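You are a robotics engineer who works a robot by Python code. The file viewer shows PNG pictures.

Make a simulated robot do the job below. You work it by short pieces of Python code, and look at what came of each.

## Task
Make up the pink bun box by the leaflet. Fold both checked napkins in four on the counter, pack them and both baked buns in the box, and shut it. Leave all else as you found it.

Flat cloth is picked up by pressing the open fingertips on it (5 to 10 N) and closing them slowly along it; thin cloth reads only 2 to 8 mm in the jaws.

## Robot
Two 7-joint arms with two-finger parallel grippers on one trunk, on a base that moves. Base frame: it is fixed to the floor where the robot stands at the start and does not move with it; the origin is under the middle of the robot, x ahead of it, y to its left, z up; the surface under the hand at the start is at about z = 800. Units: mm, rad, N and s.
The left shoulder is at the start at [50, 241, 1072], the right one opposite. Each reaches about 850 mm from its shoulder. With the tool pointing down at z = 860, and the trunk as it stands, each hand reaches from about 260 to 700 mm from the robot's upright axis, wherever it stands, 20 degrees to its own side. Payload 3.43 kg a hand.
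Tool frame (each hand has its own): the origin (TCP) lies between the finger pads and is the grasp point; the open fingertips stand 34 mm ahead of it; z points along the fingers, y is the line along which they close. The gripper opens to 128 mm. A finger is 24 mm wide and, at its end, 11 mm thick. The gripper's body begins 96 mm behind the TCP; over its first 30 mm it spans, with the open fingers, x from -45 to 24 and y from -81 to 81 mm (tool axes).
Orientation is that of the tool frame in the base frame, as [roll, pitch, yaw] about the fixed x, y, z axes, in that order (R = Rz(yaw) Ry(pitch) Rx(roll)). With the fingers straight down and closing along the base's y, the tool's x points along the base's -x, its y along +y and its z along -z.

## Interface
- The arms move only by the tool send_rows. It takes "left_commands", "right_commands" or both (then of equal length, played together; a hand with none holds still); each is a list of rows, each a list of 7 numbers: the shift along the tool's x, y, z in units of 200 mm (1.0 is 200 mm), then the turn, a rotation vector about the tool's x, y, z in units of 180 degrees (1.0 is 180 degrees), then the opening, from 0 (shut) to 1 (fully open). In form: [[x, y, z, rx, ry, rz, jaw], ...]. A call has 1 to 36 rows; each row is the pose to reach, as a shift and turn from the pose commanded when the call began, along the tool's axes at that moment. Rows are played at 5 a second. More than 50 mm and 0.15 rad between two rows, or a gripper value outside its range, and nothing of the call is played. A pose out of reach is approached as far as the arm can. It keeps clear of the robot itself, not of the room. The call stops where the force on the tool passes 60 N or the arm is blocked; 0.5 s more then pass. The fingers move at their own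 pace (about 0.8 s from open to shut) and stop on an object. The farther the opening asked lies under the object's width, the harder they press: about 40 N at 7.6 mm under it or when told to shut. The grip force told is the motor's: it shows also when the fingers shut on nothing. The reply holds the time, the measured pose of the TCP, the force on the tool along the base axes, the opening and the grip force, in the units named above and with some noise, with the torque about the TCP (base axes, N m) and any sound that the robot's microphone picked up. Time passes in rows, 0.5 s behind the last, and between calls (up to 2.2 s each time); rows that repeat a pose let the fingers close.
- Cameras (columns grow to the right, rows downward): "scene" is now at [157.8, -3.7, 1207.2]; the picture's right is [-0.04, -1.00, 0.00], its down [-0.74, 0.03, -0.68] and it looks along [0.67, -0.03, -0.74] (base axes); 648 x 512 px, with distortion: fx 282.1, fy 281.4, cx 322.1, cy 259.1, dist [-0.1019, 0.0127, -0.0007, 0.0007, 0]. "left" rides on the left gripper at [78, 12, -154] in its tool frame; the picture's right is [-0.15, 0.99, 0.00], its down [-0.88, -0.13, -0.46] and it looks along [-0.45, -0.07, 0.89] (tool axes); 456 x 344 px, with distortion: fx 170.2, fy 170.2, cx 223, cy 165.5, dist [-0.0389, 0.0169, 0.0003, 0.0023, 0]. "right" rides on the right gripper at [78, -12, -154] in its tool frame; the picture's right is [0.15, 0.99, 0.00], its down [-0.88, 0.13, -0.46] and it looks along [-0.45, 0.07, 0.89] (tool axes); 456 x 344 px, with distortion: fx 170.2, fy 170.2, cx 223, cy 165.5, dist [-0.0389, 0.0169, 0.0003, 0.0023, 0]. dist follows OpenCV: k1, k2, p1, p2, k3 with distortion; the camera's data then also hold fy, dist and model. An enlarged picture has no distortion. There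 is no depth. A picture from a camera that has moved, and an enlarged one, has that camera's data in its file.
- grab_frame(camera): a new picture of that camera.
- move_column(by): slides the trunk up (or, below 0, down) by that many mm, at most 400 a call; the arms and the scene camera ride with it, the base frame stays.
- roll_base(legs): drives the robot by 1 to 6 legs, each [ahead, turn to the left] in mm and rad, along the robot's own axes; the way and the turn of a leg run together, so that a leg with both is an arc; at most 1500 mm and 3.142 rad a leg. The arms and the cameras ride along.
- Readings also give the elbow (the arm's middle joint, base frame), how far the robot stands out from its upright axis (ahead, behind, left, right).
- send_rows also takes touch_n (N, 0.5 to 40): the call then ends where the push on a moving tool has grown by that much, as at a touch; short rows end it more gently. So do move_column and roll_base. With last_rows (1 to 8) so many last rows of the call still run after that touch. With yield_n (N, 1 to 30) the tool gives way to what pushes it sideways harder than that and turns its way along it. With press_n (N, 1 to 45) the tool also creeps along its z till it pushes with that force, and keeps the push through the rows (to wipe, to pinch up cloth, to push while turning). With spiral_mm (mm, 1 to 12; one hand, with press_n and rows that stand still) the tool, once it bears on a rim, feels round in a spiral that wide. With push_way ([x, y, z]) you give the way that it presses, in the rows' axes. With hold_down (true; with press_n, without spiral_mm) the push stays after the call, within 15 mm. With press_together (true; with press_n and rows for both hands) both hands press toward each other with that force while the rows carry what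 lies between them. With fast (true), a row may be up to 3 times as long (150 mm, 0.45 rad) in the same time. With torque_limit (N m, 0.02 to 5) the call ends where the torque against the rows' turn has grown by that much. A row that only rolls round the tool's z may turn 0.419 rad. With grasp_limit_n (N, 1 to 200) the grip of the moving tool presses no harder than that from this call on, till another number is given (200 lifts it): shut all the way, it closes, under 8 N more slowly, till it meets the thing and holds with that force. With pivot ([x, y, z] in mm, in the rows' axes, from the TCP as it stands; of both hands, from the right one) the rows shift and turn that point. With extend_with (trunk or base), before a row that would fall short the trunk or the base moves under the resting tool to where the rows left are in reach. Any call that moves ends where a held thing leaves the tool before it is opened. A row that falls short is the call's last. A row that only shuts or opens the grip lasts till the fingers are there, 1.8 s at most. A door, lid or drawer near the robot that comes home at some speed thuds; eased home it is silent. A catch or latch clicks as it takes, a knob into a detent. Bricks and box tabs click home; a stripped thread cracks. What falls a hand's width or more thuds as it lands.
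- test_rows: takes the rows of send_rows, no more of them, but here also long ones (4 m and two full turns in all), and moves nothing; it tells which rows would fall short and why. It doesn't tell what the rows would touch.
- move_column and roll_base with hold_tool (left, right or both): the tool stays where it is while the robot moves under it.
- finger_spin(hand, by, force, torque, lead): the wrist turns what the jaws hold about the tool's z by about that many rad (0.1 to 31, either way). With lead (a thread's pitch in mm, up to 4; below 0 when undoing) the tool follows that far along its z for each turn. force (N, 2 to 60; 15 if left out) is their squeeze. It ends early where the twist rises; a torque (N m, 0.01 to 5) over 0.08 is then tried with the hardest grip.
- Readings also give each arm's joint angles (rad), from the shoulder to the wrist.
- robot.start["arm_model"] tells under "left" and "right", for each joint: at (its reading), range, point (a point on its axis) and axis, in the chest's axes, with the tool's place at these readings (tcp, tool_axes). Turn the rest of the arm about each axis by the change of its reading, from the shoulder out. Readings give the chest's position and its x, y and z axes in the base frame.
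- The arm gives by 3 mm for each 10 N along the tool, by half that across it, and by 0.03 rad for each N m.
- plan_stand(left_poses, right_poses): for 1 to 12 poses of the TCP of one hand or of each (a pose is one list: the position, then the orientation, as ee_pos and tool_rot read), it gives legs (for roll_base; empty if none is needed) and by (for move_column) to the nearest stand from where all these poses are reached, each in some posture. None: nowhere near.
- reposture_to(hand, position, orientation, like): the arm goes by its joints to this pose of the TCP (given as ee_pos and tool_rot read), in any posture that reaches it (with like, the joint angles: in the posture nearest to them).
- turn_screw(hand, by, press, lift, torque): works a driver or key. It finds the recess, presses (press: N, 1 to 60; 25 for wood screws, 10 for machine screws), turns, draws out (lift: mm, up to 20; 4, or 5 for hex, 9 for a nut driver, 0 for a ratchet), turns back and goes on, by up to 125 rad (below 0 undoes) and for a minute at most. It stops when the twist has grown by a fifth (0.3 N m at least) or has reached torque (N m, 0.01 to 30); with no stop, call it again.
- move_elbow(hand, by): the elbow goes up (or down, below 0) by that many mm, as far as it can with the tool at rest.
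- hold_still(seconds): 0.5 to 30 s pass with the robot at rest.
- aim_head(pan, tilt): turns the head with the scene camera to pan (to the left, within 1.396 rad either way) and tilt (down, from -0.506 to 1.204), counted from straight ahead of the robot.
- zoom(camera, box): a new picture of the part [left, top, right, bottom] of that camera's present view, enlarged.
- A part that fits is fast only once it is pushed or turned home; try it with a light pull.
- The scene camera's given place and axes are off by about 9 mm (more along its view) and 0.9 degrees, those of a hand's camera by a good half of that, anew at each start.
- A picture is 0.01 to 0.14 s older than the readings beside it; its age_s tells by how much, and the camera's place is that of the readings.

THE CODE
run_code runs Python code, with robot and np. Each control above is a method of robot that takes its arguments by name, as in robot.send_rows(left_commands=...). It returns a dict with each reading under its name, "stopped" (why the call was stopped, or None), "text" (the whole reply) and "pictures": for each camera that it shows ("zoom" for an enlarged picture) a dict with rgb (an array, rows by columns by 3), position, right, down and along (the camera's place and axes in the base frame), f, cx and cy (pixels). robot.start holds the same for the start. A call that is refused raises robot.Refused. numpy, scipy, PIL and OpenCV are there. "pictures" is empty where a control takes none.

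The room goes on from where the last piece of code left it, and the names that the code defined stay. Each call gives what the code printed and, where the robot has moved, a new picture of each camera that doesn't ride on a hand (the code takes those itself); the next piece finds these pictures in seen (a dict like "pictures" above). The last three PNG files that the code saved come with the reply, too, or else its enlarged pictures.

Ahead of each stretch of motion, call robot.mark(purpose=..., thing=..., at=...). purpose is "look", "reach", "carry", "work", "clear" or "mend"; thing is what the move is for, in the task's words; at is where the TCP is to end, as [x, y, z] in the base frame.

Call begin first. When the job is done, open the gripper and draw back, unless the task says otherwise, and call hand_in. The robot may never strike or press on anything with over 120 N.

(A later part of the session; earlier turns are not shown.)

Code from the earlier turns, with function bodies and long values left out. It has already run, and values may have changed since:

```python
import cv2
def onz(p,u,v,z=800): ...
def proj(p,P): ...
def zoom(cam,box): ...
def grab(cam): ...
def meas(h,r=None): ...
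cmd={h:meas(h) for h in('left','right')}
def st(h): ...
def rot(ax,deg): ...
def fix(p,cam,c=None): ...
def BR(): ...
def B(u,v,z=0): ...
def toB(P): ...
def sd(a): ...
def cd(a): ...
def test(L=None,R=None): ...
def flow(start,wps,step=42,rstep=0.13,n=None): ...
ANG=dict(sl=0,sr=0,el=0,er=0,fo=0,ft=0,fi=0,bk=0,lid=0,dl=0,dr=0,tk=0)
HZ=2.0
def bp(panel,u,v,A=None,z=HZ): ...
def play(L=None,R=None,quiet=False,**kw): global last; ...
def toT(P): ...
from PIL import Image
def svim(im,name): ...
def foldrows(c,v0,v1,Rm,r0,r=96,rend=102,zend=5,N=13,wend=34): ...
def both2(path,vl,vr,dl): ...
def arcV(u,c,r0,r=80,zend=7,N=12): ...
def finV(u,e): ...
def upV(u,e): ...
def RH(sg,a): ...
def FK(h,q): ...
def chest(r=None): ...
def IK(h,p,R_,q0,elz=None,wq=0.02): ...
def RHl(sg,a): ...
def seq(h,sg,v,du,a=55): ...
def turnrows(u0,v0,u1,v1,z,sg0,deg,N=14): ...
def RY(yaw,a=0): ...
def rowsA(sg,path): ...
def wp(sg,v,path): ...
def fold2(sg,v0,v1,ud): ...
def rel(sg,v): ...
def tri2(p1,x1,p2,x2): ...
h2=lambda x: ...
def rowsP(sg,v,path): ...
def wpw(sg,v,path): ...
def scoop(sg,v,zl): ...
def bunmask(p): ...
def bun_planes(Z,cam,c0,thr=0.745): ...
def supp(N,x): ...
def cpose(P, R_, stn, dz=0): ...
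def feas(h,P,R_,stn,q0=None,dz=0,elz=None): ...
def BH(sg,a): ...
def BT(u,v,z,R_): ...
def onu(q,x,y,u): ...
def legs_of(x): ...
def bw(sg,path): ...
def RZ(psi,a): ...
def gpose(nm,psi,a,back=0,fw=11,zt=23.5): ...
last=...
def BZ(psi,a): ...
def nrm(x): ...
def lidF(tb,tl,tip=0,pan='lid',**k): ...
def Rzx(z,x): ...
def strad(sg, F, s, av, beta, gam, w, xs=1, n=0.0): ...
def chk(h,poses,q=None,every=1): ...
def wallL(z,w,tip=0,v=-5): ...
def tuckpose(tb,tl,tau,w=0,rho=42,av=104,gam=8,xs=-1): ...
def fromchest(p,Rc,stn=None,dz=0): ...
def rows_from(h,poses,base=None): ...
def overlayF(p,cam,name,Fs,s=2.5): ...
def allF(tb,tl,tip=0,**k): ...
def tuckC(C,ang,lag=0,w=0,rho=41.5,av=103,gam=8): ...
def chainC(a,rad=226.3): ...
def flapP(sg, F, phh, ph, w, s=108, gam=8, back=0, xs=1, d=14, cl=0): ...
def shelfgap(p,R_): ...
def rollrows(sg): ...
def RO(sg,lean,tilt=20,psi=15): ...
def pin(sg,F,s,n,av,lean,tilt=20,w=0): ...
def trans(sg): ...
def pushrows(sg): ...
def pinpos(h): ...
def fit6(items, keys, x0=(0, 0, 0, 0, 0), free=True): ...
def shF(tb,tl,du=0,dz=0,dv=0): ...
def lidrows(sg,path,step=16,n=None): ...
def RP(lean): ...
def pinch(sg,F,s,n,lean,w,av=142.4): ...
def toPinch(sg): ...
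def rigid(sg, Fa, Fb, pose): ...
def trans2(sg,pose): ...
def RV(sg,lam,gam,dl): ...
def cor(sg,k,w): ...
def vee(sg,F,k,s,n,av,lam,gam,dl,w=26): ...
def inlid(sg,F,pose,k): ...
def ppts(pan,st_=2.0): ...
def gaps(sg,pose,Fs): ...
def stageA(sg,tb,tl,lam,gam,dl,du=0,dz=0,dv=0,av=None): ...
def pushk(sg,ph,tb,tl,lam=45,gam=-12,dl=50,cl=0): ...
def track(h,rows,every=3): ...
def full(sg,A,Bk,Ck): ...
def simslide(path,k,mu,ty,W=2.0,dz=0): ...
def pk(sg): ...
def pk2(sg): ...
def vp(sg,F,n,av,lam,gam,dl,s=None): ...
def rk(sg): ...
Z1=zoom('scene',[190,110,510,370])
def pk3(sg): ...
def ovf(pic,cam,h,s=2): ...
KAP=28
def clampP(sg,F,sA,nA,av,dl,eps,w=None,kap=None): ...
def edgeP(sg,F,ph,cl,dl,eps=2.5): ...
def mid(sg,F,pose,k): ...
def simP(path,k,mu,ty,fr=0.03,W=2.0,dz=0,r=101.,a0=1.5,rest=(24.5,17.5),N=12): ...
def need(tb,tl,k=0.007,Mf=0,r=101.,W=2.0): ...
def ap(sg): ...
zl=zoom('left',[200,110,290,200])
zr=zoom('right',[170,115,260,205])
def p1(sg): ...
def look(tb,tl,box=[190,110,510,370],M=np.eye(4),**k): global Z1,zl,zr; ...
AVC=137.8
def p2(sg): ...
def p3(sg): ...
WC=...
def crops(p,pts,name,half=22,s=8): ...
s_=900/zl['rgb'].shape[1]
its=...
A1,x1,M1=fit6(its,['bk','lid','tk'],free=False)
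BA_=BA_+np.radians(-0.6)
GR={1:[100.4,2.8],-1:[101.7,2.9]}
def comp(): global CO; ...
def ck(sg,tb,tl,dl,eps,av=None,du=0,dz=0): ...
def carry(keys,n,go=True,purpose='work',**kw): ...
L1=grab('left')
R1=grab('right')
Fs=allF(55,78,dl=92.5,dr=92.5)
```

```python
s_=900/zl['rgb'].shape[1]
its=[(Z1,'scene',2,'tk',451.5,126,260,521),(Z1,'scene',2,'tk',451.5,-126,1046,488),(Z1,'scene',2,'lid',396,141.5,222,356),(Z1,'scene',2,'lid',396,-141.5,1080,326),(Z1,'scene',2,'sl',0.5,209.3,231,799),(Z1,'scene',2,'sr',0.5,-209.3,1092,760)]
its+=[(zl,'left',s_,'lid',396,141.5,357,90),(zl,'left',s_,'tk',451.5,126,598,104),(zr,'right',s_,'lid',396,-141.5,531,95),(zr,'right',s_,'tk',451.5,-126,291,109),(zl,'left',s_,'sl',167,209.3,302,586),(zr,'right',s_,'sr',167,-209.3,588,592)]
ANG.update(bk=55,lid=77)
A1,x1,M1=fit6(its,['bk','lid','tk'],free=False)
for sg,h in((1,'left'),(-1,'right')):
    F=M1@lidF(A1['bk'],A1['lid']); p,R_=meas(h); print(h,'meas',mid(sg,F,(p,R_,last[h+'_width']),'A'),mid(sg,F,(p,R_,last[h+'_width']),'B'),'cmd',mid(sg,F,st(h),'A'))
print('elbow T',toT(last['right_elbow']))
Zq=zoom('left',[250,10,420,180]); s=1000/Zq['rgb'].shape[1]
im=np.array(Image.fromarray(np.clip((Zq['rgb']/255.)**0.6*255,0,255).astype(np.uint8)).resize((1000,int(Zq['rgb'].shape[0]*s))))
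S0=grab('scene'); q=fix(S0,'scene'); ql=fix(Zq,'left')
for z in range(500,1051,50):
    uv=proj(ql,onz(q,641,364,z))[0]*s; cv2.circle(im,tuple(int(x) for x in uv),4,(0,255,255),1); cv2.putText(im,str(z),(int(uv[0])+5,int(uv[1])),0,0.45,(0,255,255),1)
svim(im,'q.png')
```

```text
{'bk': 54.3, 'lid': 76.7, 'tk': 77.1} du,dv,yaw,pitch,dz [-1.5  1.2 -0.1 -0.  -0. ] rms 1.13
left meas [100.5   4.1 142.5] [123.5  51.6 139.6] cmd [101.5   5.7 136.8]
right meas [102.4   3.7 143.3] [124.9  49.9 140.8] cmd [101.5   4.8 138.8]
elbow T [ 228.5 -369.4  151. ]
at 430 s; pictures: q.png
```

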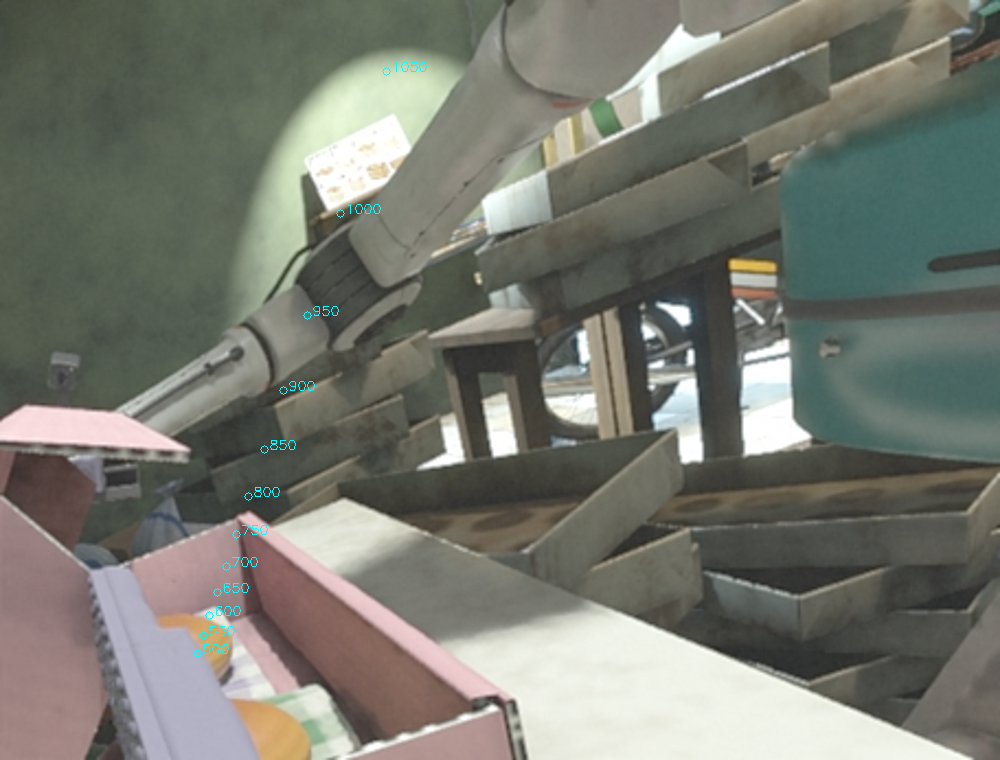

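```python
BO=B(-1.5,1.2,0); BA_=BA_+np.radians(-0.1); ANG.update(bk=54.3,lid=76.7,tk=77.1); GR={1:[100.5,4.1],-1:[102.4,3.7]}; comp()
def edgeC(sg,tb,tl,dl,eps,sq=5.2,du=0,dz=0,dn=0,co=1,sC=115,w=None):
    # the lower finger's end face lies on the lid's outer edge at s=sC and rolls about it
    F=shF(tb,tl,du,dz); p,R_,w_=clampP(sg,F,0,0,0,dl,eps); d=np.array([sC-GR[sg][0],-GR[sg][1]+dn])
    t=np.array([-12+d@[cd(KAP),-sd(KAP)],-sg*(WC/2+5.5-d@[sd(KAP),cd(KAP)]),34.])
    r_=1.5; P=B(*(F@np.array([233+sC,sg*(141.5+r_*cd(eps)-sq),HZ+r_*sd(eps),1]))[:3])
    return (P-R_@t+co*CO[sg],R_,WC if w is None else w)
def rowsC(keys,n,first=[]):
    return [flow(st(h),[ck(sg,*k) for k in first]+[edgeC(sg,*k) for k in keys],14,0.08,n) for sg,h in((1,'left'),(-1,'right'))]
KC=[(57,82,0,0),(60,88,-1.5,-13),(63,93.5,-1.5,-17)]
for sg in(1,-1):
    for k in KC+[(64.5,98,-1.5,-20)]:
        P=edgeC(sg,*k,sq=0,co=0); print(k,gaps(sg,P,allF(k[0],k[1],dl=88,dr=88)),mid(sg,lidF(*k[:2]),P,'A'),mid(sg,lidF(*k[:2]),P,'B'))
a,b=rowsC(KC,9); chk('left',a,every=4); chk('right',b,every=4)
t=test(a,b)
if 'every row' in t['text']:
    robot.mark(purpose='work',thing='box lid',at=list(map(float,a[-1][0]))); r=play(a,b)
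    look(63,93.5,box=[220,200,480,400],dl=88,dr=88)
    L1=grab('left'); R1=grab('right'); Fs=allF(63,93.5,dl=88,dr=88)
    svim(np.hstack([overlayF(L1,'left',None,Fs,2),overlayF(R1,'right',None,Fs,2)]),'w.png')
```

```text
(57, 82, 0, 0) {'1dl': -0.3, '2dl': -1.8, '1lid': -0.0} [100.5   4.1 143. ] [124.9  50.  143. ]
(60, 88, -1.5, -13) {'1dl': -0.1, '2dl': 6.3, '1lid': -0.1} [100.5   3.6 144.3] [124.9  48.3 154.6]
(63, 93.5, -1.5, -17) {'2sl': 6.9, '1dl': -0.1, '2dl': 8.5, '1lid': -0.1} [100.5   3.4 144.5] [124.9  47.3 157.9]
(64.5, 98, -1.5, -20) {'2sl': 5.8, '1dl': -0.1, '1lid': -0.1} [100.5   3.2 144.7] [124.9  46.3 160.4]
(57, 82, 0, 0) {'1dr': -0.3, '2dr': -1.8, '1lid': -0.0} [102.4   3.7 143. ] [126.8  49.6 143. ]
(60, 88, -1.5, -13) {'1dr': -0.1, '2dr': 6.1, '1lid': -0.1} [102.4   3.2 144.1] [126.8  47.9 154.4]
(63, 93.5, -1.5, -17) {'2sr': 7.7, '1dr': -0.1, '2dr': 8.3, '1lid': -0.1} [102.4   3.  144.3] [126.8  46.9 157.8]
(64.5, 98, -1.5, -20) {'2sr': 6.4, '1dr': -0.1, '1lid': -0.1} [102.4   2.8 144.5] [126.8  46.  160.2]
0 tips [104. 137. 127.] wristT [520. 482. 109.] camB [ 79. 330. 189.] low 50 err 0.0 0.000 [ 1.5  1.  -2.   1.7 -2.8 -1.   0.6]
4 tips [ 89. 141. 110.] wristT [529. 483. 149.] camB [ 67. 319. 206.] low 53 err 0.0 0.000 [ 1.8  1.  -2.3  1.7 -2.9 -1.   0.5]
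8 tips [ 77. 144.  89.] wristT [523. 477. 167.] camB [ 46. 310. 202.] low 45 err 0.0 0.000 [ 2.   0.9 -2.5  1.8 -2.9 -0.9  0.3]
0 tips [ 104. -138.  128.] wristT [ 523. -332.  109.] camB [  80. -331.  189.] low 50 err 0.0 0.000 [ 0.6  1.1 -0.7  1.4 -0.3  1.4 -2. ]
4 tips [  88. -141.  110.] wristT [ 530. -332.  149.] camB [  67. -319.  206.] low 53 err 0.0 0.000 [ 0.7  1.1 -0.8  1.5 -0.5  1.4 -2.1]
8 tips [  76. -144.   89.] wristT [ 524. -325.  166.] camB [  45. -310.  202.] low 44 err 0.0 0.000 [ 0.7  1.1 -0.7  1.5 -0.6  1.4 -2.2]
every row is in reach
  [ left off by [ 0.8  5.5 -0.8] 0.006 rad]
  [ right off by [ 0.3 -4.6  1.2] 0.007 rad]
t 432.1 stopped: None
  left [537.4 168.3 897.9] [-115.6  -49.1 -175.6] F [1.7, 13.6, 4.3] T [0.58, -0.26, 0.2] w 41.1 g 0.0 q [1.97, 0.91, -2.5, 1.74, -2.88, -0.96, 0.34] el [417.0, 554.0, 1137.0]
  right [ 475.1 -189.1  899.6] [115.8 -49.3 155.9] F [-0.3, -13.2, 6.8] T [-0.92, -0.03, 0.15] w 40.0 g 0.0 q [0.69, 1.15, -0.72, 1.52, -0.61, 1.45, -2.2] el [159.0, -413.0, 976.0]
  > left joints allow a turn about the tool's z of: [3.316, -2.618]
  > right joints allow a turn about the tool's z of: [5.411, -0.873]
left A [100.4   3.9 144.8] B [124.7  48.  158. ]
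right A [102.3   3.4 144. ] B [126.3  46.5 156.8]
at 432 s; pictures: scene, o.png, h.png, w.png
```

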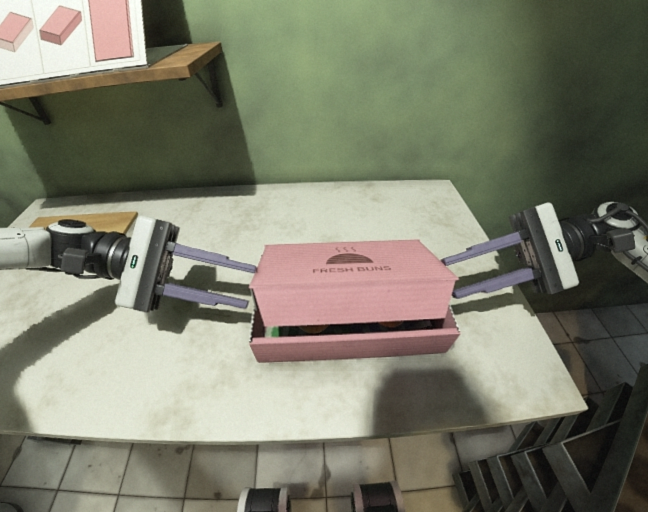

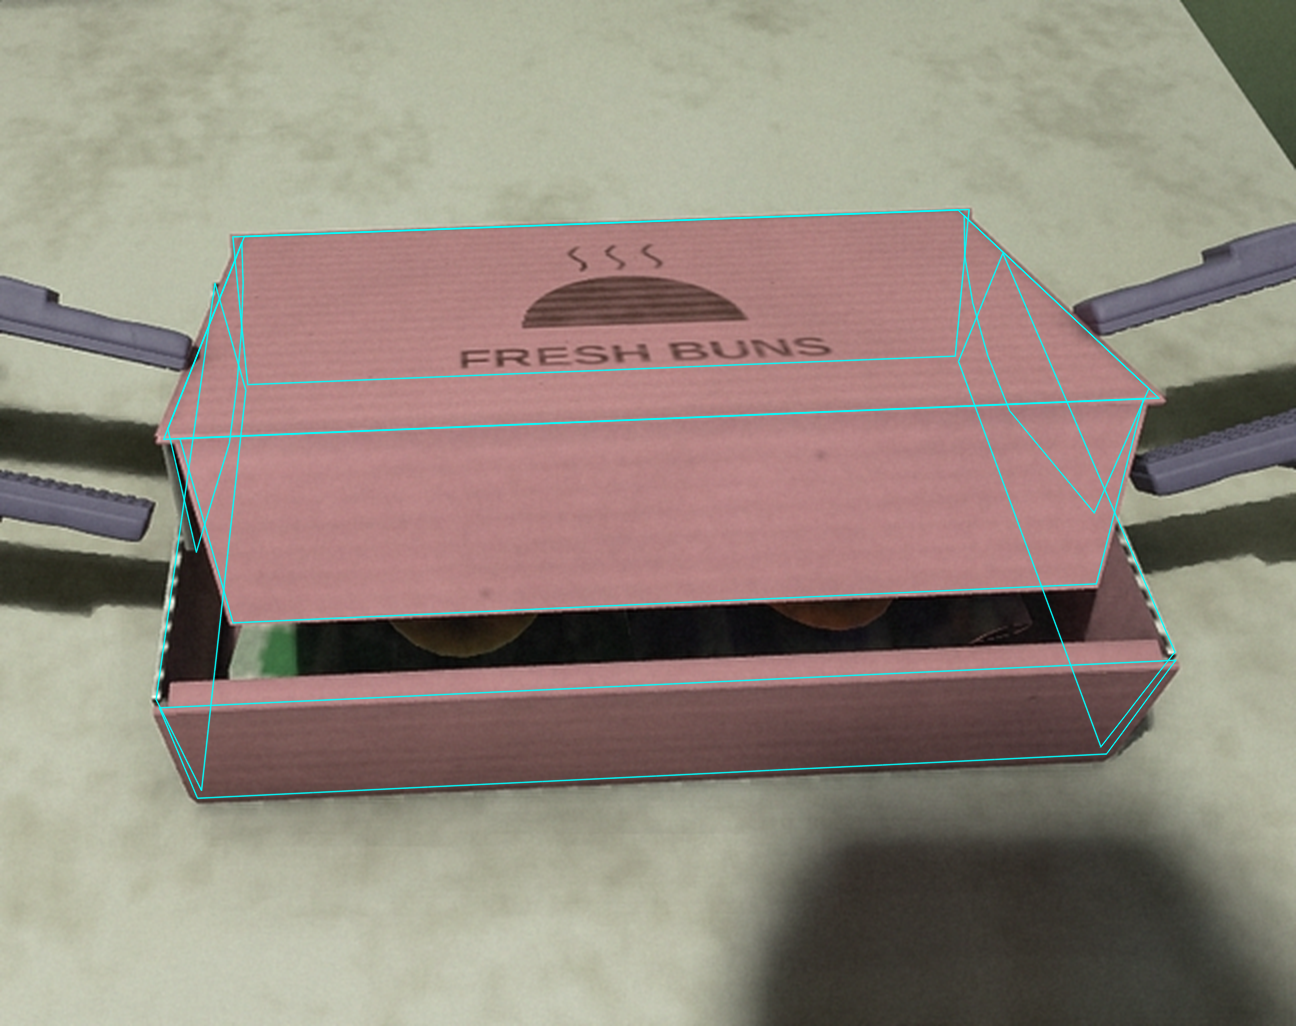

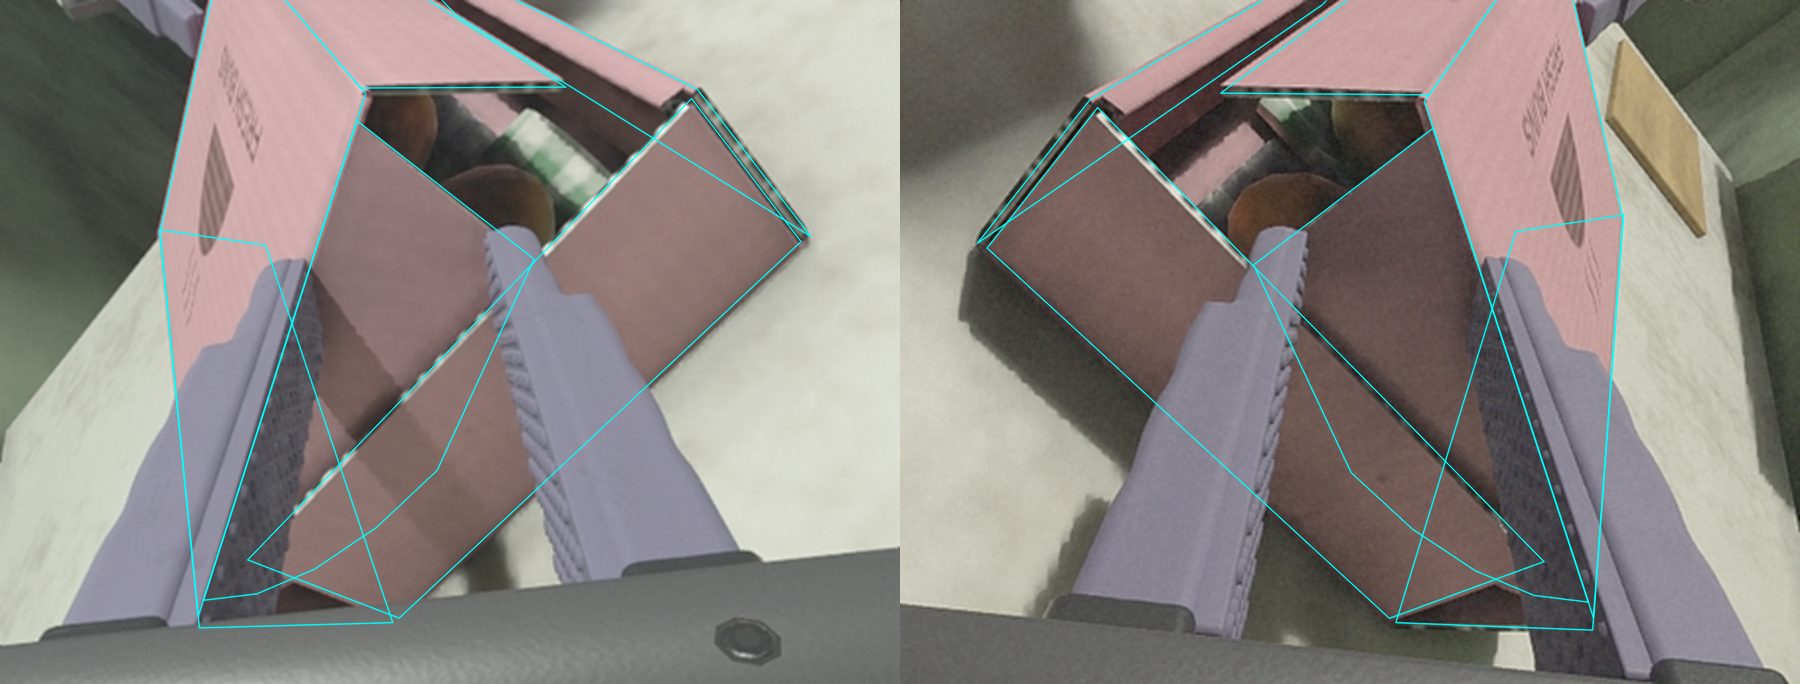

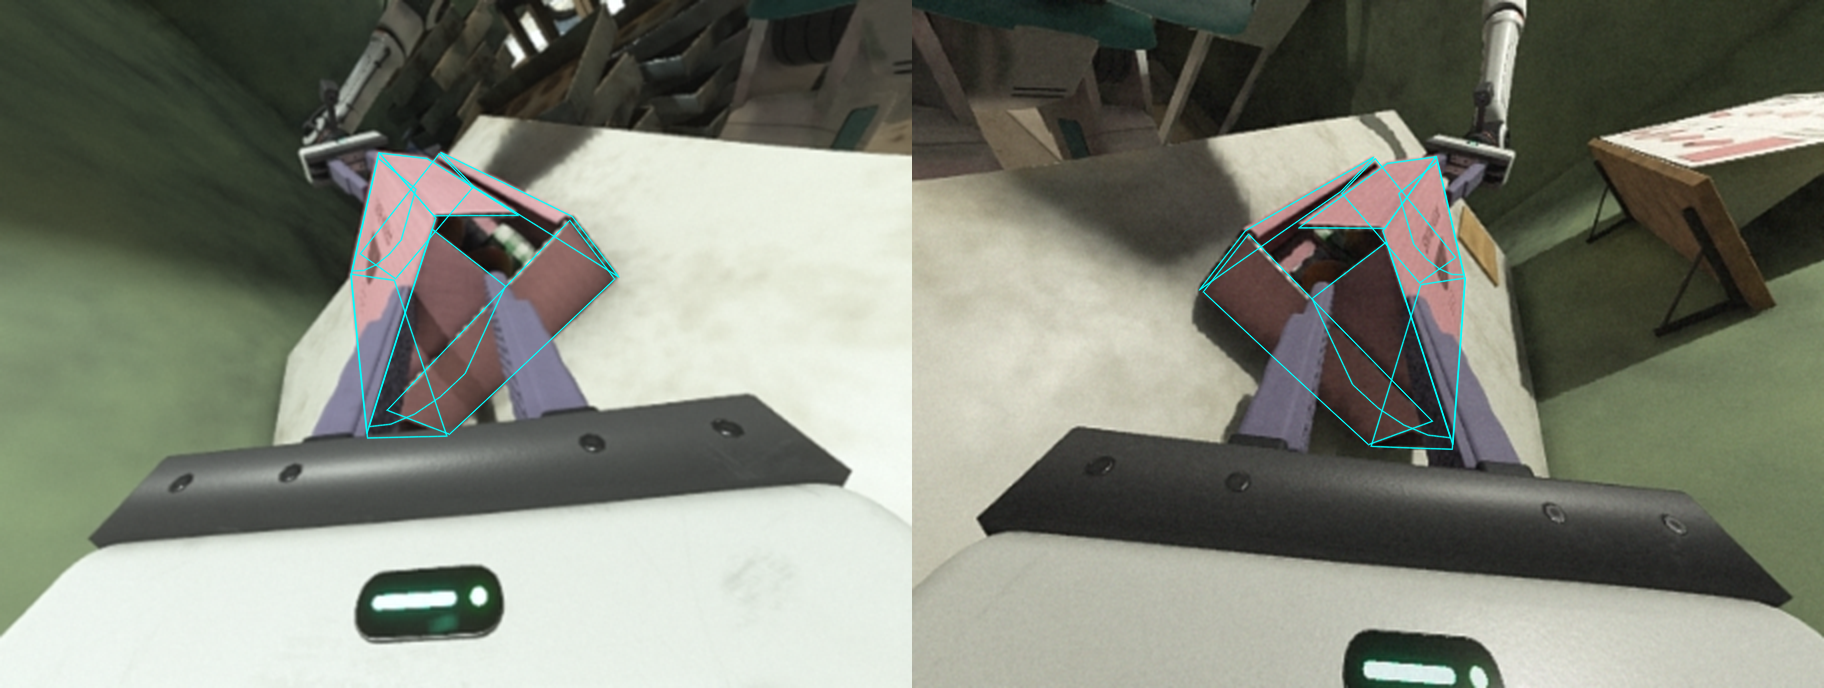

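```python
comp()
KC=[(64.5,98,-1.5,-21,5.0),(70,99,-1.5,-31,4.3)]
for sg in(1,-1):
    for k in KC+[(77,97,-1.5,-48,3),(85,93,-1.5,-66,1.6),(91,89,-1.5,-78,0.8)]:
        P=edgeC(sg,*k[:4],sq=0,co=0); print(k,gaps(sg,P,allF(k[0],k[1],dl=88,dr=88)),bp('tk',451.5,0,dict(bk=k[0],lid=k[1]))[[0,2]])
a,b=rowsC(KC,7)
t=test(a,b)
if 'every row' in t['text']:
    robot.mark(purpose='work',thing='box lid',at=list(map(float,a[-1][0]))); r=play(a,b)
    look(70,99,box=[220,200,480,400],dl=88,dr=88)
```

```text
(64.5, 98, -1.5, -21, 5.0) {'2sl': 6.5, '1dl': -0.1, '1lid': -0.1} [13.6 60. ]
(70, 99, -1.5, -31, 4.3) {'1sl': 8.1, '1dl': -0.1, '1lid': -0.1} [ 9.1 41.6]
(77, 97, -1.5, -48, 3) {'1sl': 3.4, '1dl': -0.1, '1lid': -0.1} [ 4.1 27.9]
(85, 93, -1.5, -66, 1.6) {'1sl': 0.7, '1dl': -0.1, '1lid': -0.1} [-1.7 16.8]
(91, 89, -1.5, -78, 0.8) {'1sl': -1.0, '1dl': -0.1, '1lid': -0.1} [-6.5 10.9]
(64.5, 98, -1.5, -21, 5.0) {'2sr': 7.0, '1dr': -0.1, '1lid': -0.1} [13.6 60. ]
(70, 99, -1.5, -31, 4.3) {'1sr': 8.7, '1dr': -0.1, '1lid': -0.1} [ 9.1 41.6]
(77, 97, -1.5, -48, 3) {'1sr': 3.8, '1dr': -0.1, '1lid': -0.1} [ 4.1 27.9]
(85, 93, -1.5, -66, 1.6) {'1sr': 1.0, '1dr': -0.1, '1lid': -0.1} [-1.7 16.8]
(91, 89, -1.5, -78, 0.8) {'1sr': -0.9, '1dr': -0.1, '1lid': -0.1} [-6.5 10.9]
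left hand would fall short: row 3, 4, 5, 6, 7 (row 3: joint 3, 5 at its end (1 is at the shoulder); short by 4.0 mm and 0.052 rad; another posture of the arm reaches the last pose; with extend_with the robot looks for a place from which the rows are in reach)
at 432 s; pictures: scene
```

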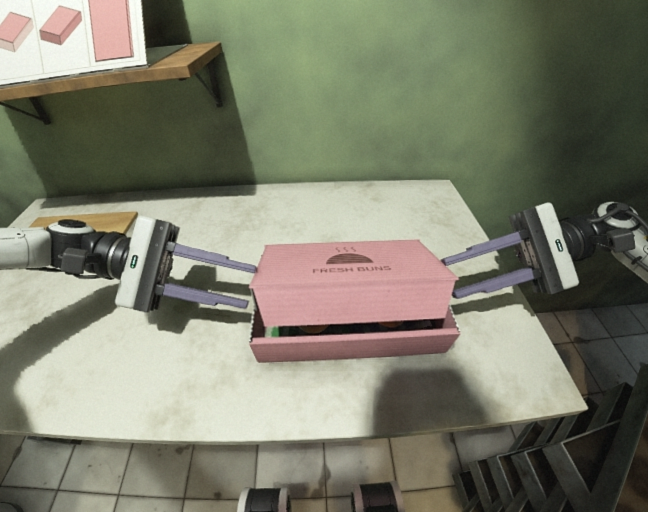

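```python
def rows2(KL,KR,n): return [flow(st('left'),[edgeC(1,*k) for k in KL],14,0.08,n),flow(st('right'),[edgeC(-1,*k) for k in KR],14,0.08,n)]
P_=[(64.5,98),(70,99),(79,92),(89,84)]
for dl,e in[(-1.5,-17),(-1,-16),(0,-15)]:
    a,b=rows2([(tb,tl,dl,e,5.2) for tb,tl in P_],[(tb,tl,-1.5,ee,5.0) for (tb,tl),ee in zip(P_,(-20,-23,-24,-25))],12); print(dl,e); test(a,b)
    print([gaps(1,edgeC(1,tb,tl,dl,e,0,co=0),allF(tb,tl,dl=88,dr=88)) for tb,tl in P_])
```

```text
-1.5 -17
every row is in reach
[{'2sl': 3.9, '1dl': -0.1, '2dl': 8.5, '1lid': -0.1}, {'1sl': 7.2, '2sl': 2.7, '1dl': -0.1, '2dl': 8.5, '1lid': -0.1}, {'1sl': 6.3, '2sl': 2.9, '1dl': -0.1, '2dl': 8.5, '1lid': -0.1}, {'1sl': 4.0, '2sl': 3.0, '1dl': -0.1, '2dl': 8.5, '1lid': -0.1}]
-1 -16
every row is in reach
[{'2sl': 3.2, '1dl': -0.1, '2dl': 8.0, '1lid': -0.1}, {'1sl': 7.2, '2sl': 2.3, '1dl': -0.1, '2dl': 8.0, '1lid': -0.1}, {'1sl': 6.2, '2sl': 2.4, '1dl': -0.1, '2dl': 8.0, '1lid': -0.1}, {'1sl': 3.9, '2sl': 2.5, '1dl': -0.1, '2dl': 8.0, '1lid': -0.1}]
0 -15
every row is in reach
[{'2sl': 2.6, '1dl': -0.0, '2dl': 7.6, '1lid': -0.0}, {'1sl': 7.1, '2sl': 1.9, '1dl': -0.0, '2dl': 7.6, '1lid': -0.0}, {'1sl': 6.2, '2sl': 2.0, '1dl': -0.0, '2dl': 7.6, '1lid': -0.0}, {'1sl': 3.8, '2sl': 2.1, '1dl': -0.0, '2dl': 7.6, '1lid': -0.0}]
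at 432 s; pictures: scene
```

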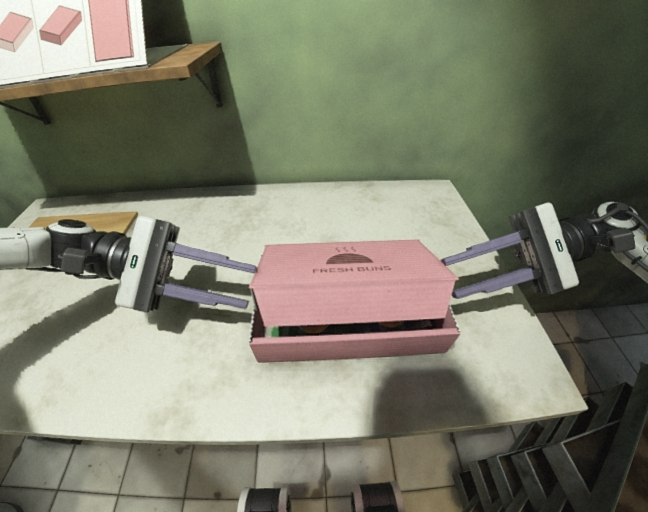

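```python
a,b=rows2([(64.5,98,-1.5,-17,5.2),(70.5,98.5,-1.5,-17,5.2)],[(64.5,98,-1.5,-20,5.0),(70.5,98.5,-1.5,-23,5.0)],6)
chk('left',a[-1:]); t=test(a,b)
if 'every row' in t['text']:
    robot.mark(purpose='work',thing='box lid',at=list(map(float,a[-1][0]))); r=play(a,b)
    look(70.5,98.5,box=[220,200,480,400],dl=88,dr=88)
```

```text
0 tips [ 65. 144.  66.] wristT [494. 477. 148.] camB [ 11. 310. 170.] low 19 err 0.0 0.000 [ 2.   0.9 -2.5  1.8 -2.9 -0.8  0.1]
every row is in reach
t 433.8 stopped: None
  left [523.3 167.8 875.6] [-112.1  -37.2 -177.8] F [0.5, 7.7, 0.5] T [0.08, -0.17, 0.57] w 41.6 g 0.0 q [1.95, 0.96, -2.51, 1.84, -2.88, -0.82, 0.07] el [408.0, 567.0, 1128.0]
  right [ 462.4 -184.7  881.5] [119.2 -35.7 155.4] F [1.7, -8.6, 7.4] T [-0.57, 0.1, 0.26] w 40.5 g 0.4 q [0.62, 1.22, -0.69, 1.66, -0.7, 1.34, -2.38] el [138.0, -420.0, 987.0]
  > left joints allow a turn about the tool's z of: [2.967, -2.967]
  > right joints allow a turn about the tool's z of: [5.585, -0.698]
left A [100.6   3.1 142. ] B [125.5  47.5 155.3]
right A [102.7   1.7 141.3] B [127.   43.6 158.8]
at 434 s; pictures: scene, o.png, h.png
```

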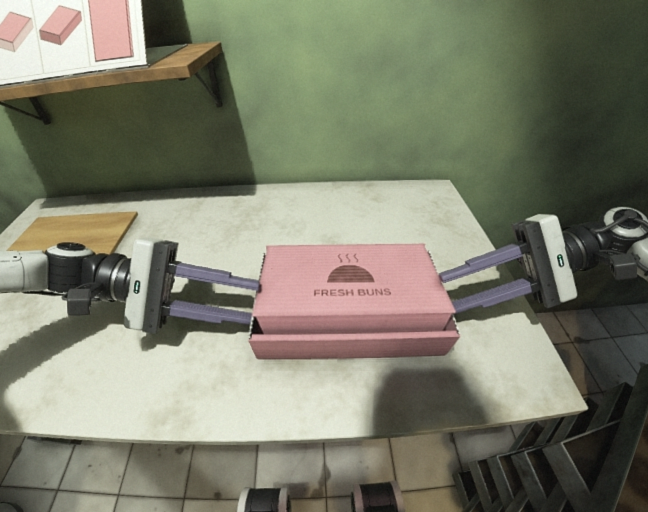

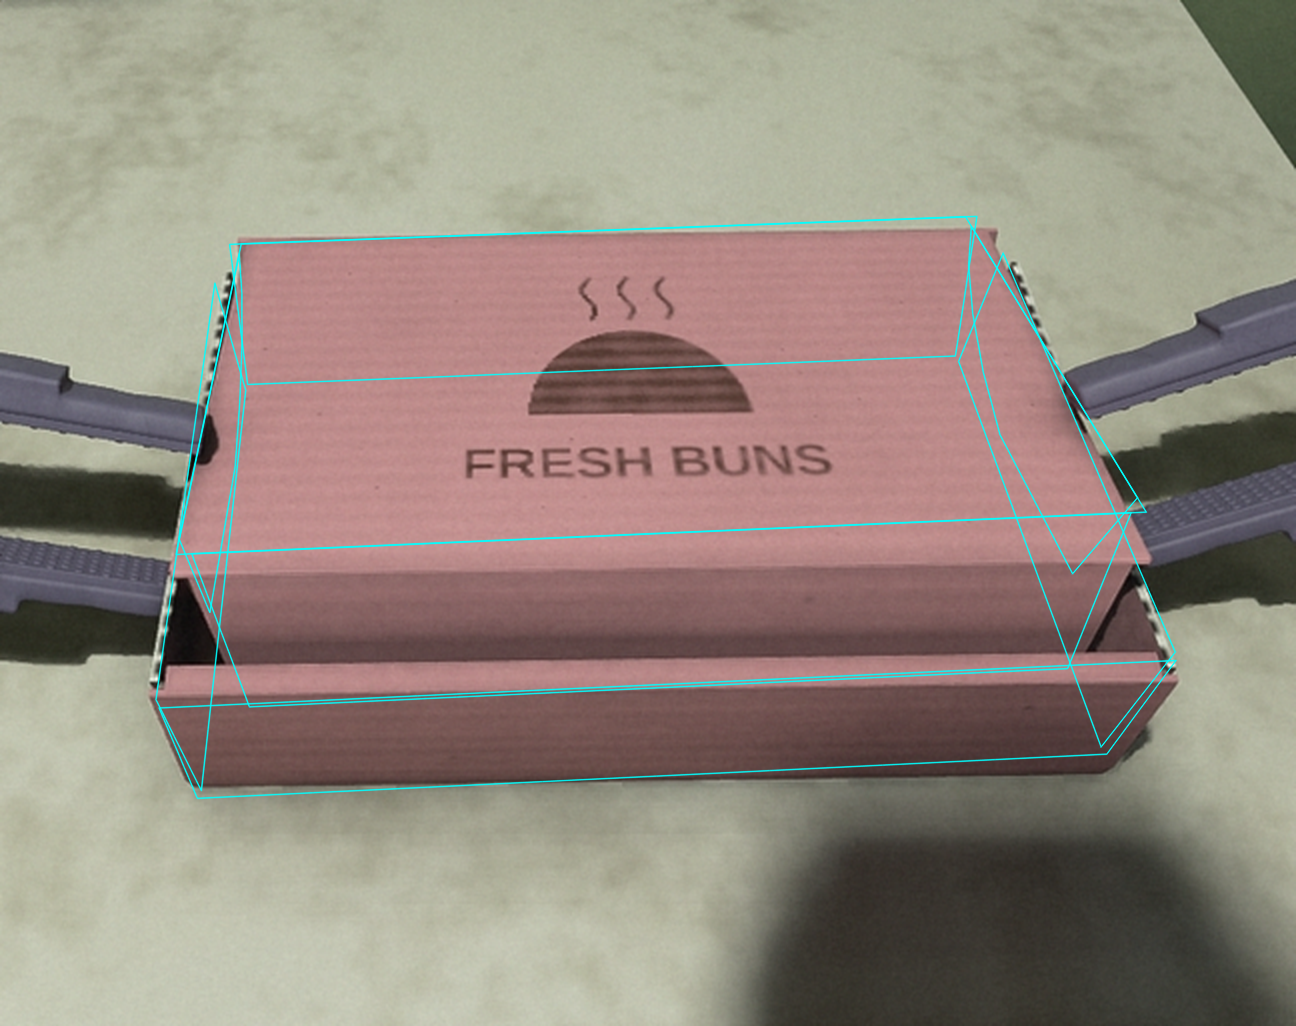

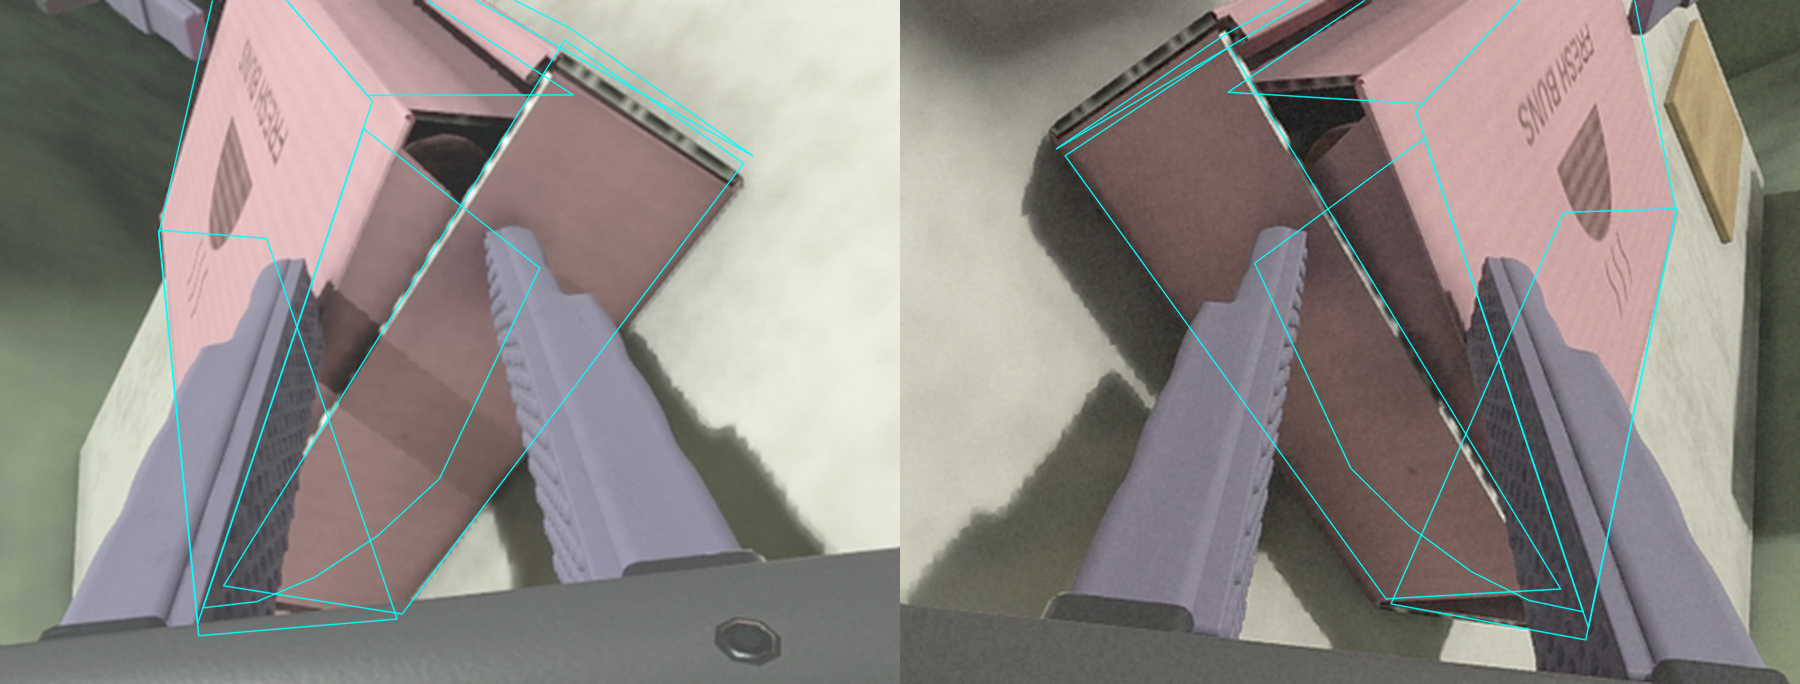

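```python
s_=900/zl['rgb'].shape[1]
its=[(Z1,'scene',2,'lid',396,141.5,174,576),(Z1,'scene',2,'lid',396,-141.5,1148,560),(Z1,'scene',2,'sl',0.5,209.3,153,686),(Z1,'scene',2,'sr',0.5,-209.3,1172,668),(Z1,'scene',2,'sl',167,209.3,229,272),(Z1,'scene',2,'sr',167,-209.3,1014,263),(Z1,'scene',2,'bk',233,146,238,239),(Z1,'scene',2,'bk',233,-146,996,230)]
its+=[(zl,'left',s_,'lid',396,141.5,409,115),(zr,'right',s_,'lid',396,-141.5,463,82),(zl,'left',s_,'sl',0.5,209.3,553,68),(zr,'right',s_,'sr',0.5,-209.3,324,33)]
ANG.update(bk=72,lid=100)
A1,x1,M1=fit6(its,['bk','lid'],free=False)
A2,x2,M2=fit6(its,['bk','lid'],free=True)
for sg,h in((1,'left'),(-1,'right')):
    F=M1@lidF(A1['bk'],A1['lid']); p,R_=meas(h); P=(p,R_,last[h+'_width']); print(h,'meas',mid(sg,F,P,'A'),mid(sg,F,P,'B'),gaps(sg,P,{n:M1@F for n,F in allF(A1['bk'],A1['lid'],dl=88,dr=88).items()}))
    for x in(-12,12):
        q=np.linalg.inv(F)@np.r_[toB(p+R_@np.array([x,-sg*P[2]/2,34])),1]; print('   pad corner',x,np.round([q[0]-233,q[2]-2,sg*q[1]],1))
look(A1['bk'],A1['lid'],box=[220,200,480,400],M=M1,dl=88,dr=88)
```

```text
{'bk': 75.4, 'lid': 97.1} du,dv,yaw,pitch,dz [ 0.6  2.  -1.9 -0.  -0. ] rms 0.71
{'bk': 75.6, 'lid': 96.6} du,dv,yaw,pitch,dz [ 1.1  1.8 -1.9  0.2 -1.1] rms 0.65
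left meas [100.5  -1.5 142.9] [128.5  41.3 155.1] {'1sl': 8.2, '2sl': -0.3, '1dl': -0.1, '2dl': 5.5, '1lid': -0.1}
   pad corner -12 [103.4   2.9 144.2]
   pad corner 12 [123.7  -9.  139.6]
right meas [ 93.2  -4.3 140.2] [119.4  36.  158.8] {'2sr': 2.9, '1dr': -0.9, '2dr': 8.7, '1lid': -0.9}
   pad corner -12 [ 96.    0.  142.2]
   pad corner 12 [116.7 -11.4 137.8]
left A [100.5  -1.5 142.9] B [128.5  41.3 155.1]
right A [ 93.2  -4.3 140.2] B [119.4  36.  158.8]
at 434 s; pictures: o.png, h.png
```

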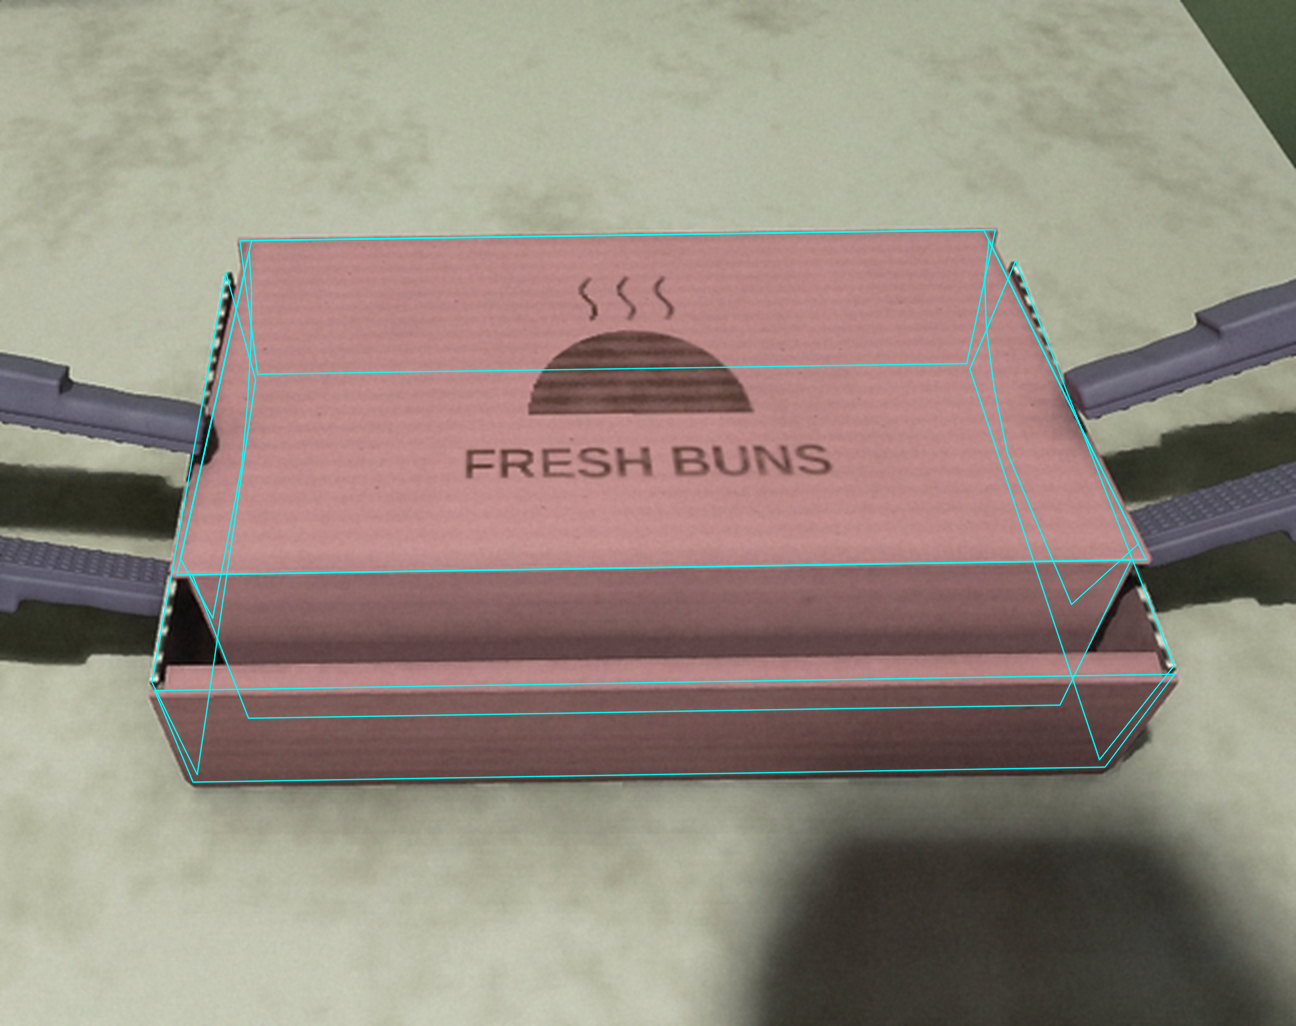

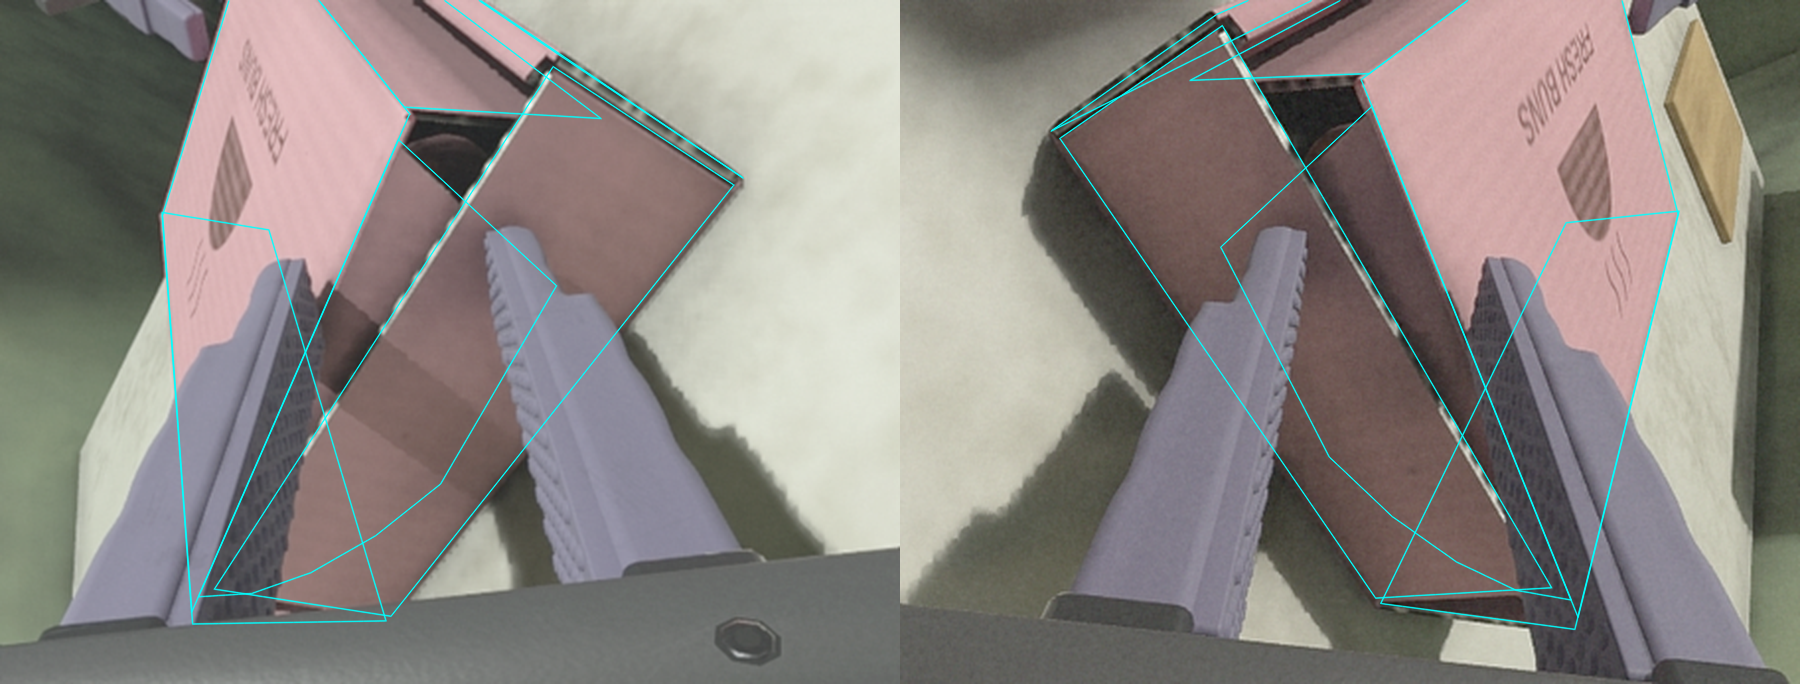

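```python
BO=B(0.6,2.0,0); BA_=BA_+np.radians(-1.9); ANG.update(bk=75.4,lid=97.1,tk=80,dl=88,dr=88)
def cornerP(sg,P,R_,w,k='A',x=-12): return (B(*P)-R_@np.array([x,(-1 if k=='A' else 1)*sg*w/2,34.]),R_,w)
def cornerof(sg,pose,k='A',x=-12): return toB(pose[0]+pose[1]@np.array([x,(-1 if k=='A' else 1)*sg*pose[2]/2,34.]))
Rr=meas('right')[1]; c0=cornerof(-1,(*meas('right'),40.5)); c1=cornerof(-1,st('right')); print('right corner meas',c0,'cmd',c1, BR().T@Rr)
def rollR(a,yaw=0): return BR()@rot([0,0,1],yaw)@rot([1,0,0],-a)@BR().T@cmd['right'][1]
KR=[cornerP(-1,c0+[0,2.2,-0.6],rollR(18),41),cornerP(-1,c0+[0,2.5,-1.0],rollR(34),41),cornerP(-1,[c0[0]-0.3,-131,c0[2]-3.5],rollR(42),41),cornerP(-1,[c0[0]-1,-126,64.8],rollR(46),41)]
for k,tl in zip(KR,(97.1,97.1,99.5,103.6)): print(BR().T@k[1][:,2],gaps(-1,k,allF(75.4,tl)),[np.round(cornerof(-1,k,kk,x),1) for kk in 'AB' for x in(-12,12)])
b=flow(st('right'),KR,6,0.09); print(len(b)); chk('right',b,every=4); test(None,b)
def frontR(al,tilt,yaw):   # y from A (rear, upper) to B (front, lower), al degrees under the level
    y=np.array([-cd(al),0,-sd(al)]); z=np.array([0,-1.,0]); return BR()@rot([0,0,1],yaw)@rot([1,0,0],tilt)@np.c_[np.cross(y,z),y,z]
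print(BR().T@meas('left')[1]); print(cornerof(1,(*meas('left'),41)),cornerof(1,(*meas('left'),41),'B'))
for al,tilt,yaw in[(30,15,5),(30,15,15),(30,20,20)]:
    Rf=frontR(al,tilt,yaw); P=cornerP(1,[-3.5,50,38],Rf,57,'B'); print(al,tilt,yaw,BR().T@Rf[:,2],cornerof(1,P),cornerof(1,P,'A',12),cornerof(1,P,'B',12)); chk('left',[P]); test([P])
```

```text
right corner meas [  90.7 -142.2   75.4] cmd [  90.5 -140.6   73.2] [[-0.8  0.6 -0.1]
 [ 0.2  0.4  0.9]
 [ 0.6  0.7 -0.4]]
[-0.1  0.7 -0.7] {'2sr': 5.2, '1dr': -1.0, '1lid': -1.6} [array([  90.7, -140. ,   74.8]), array([  71.6, -131.5,   86.7]), array([  65.9, -163.2,   51.8]), array([  46.9, -154.8,   63.8])]
[-0.1  0.5 -0.8] {'2sr': 7.8, '1dr': -0.6, '1lid': -2.0} [array([  90.7, -139.7,   74.4]), array([  71.6, -128.3,   83.6]), array([  65.9, -168.3,   58.7]), array([  46.9, -156.9,   67.9])]
[-0.1  0.4 -0.9] {'2sr': 1.5, '1dr': 8.2, '2dr': 5.7, '1lid': -0.9, '2lid': 8.4} [array([  90.4, -131. ,   71.9]), array([  71.3, -118.4,   79.4]), array([  65.6, -161.6,   60.3]), array([  46.6, -149. ,   67.8])]
[-0.1  0.3 -0.9] {'2sr': -3.6, '2dr': 1.3, '1lid': -1.2, '2lid': 2.2} [array([  89.7, -126. ,   64.8]), array([  70.6, -112.9,   71.4]), array([  64.9, -157.3,   55.4]), array([  45.9, -144.2,   62. ])]
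12
0 tips [  69. -146.   66.] wristT [ 500. -313.  185.] camB [  23. -298.  194.] low 38 err 0.0 0.000 [ 0.7  1.2 -0.7  1.7 -0.8  1.3 -2.3]
4 tips [  69. -148.   70.] wristT [ 502. -262.  262.] camB [  23. -249.  240.] low 48 err 0.0 0.000 [ 0.9  1.2 -0.8  1.8 -1.1  1.4 -2. ]
8 tips [  69. -143.   70.] wristT [ 504. -191.  310.] camB [  23. -189.  263.] low 56 err 0.0 0.000 [ 1.1  1.1 -0.9  1.9 -1.3  1.6 -1.7]
every row is in reach
[[-0.8 -0.6  0. ]
 [-0.2  0.2 -1. ]
 [ 0.6 -0.7 -0.3]]
[ 82.7 144.2  73.3] [ 56.7 153.8  43. ]
30 15 5 [ 0.1 -1.  -0.3] [46.3 47.  65.5] [34.8 40.5 85.6] [-15.   43.6  58.1]
0 tips [16. 45. 62.] wristT [423. 383. 132.] camB [-37. 205. 176.] low 19 err 0.0 0.000 [ 1.7  0.9 -2.3  2.1 -2.6 -0.4  0.1]
every row is in reach
30 15 15 [ 0.2 -0.9 -0.3] [46.1 55.7 65.5] [35.9 47.3 85.6] [-13.7  41.7  58.1]
0 tips [16. 49. 62.] wristT [379. 380. 132.] camB [-64. 197. 176.] low 19 err 0.0 0.000 [ 1.4  1.1 -1.9  2.3 -2.6 -0.1  0.1]
every row is in reach
30 20 20 [ 0.3 -0.9 -0.3] [46.2 57.7 64.8] [37.4 46.9 84.3] [-12.3  39.2  57.5]
0 tips [17. 48. 61.] wristT [360. 366. 154.] camB [-72. 179. 189.] low 31 err 0.0 0.000 [ 2.   0.8 -2.6  2.4 -1.1 -0.4 -1.1]
every row is in reach
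at 434 s; pictures: scene
```

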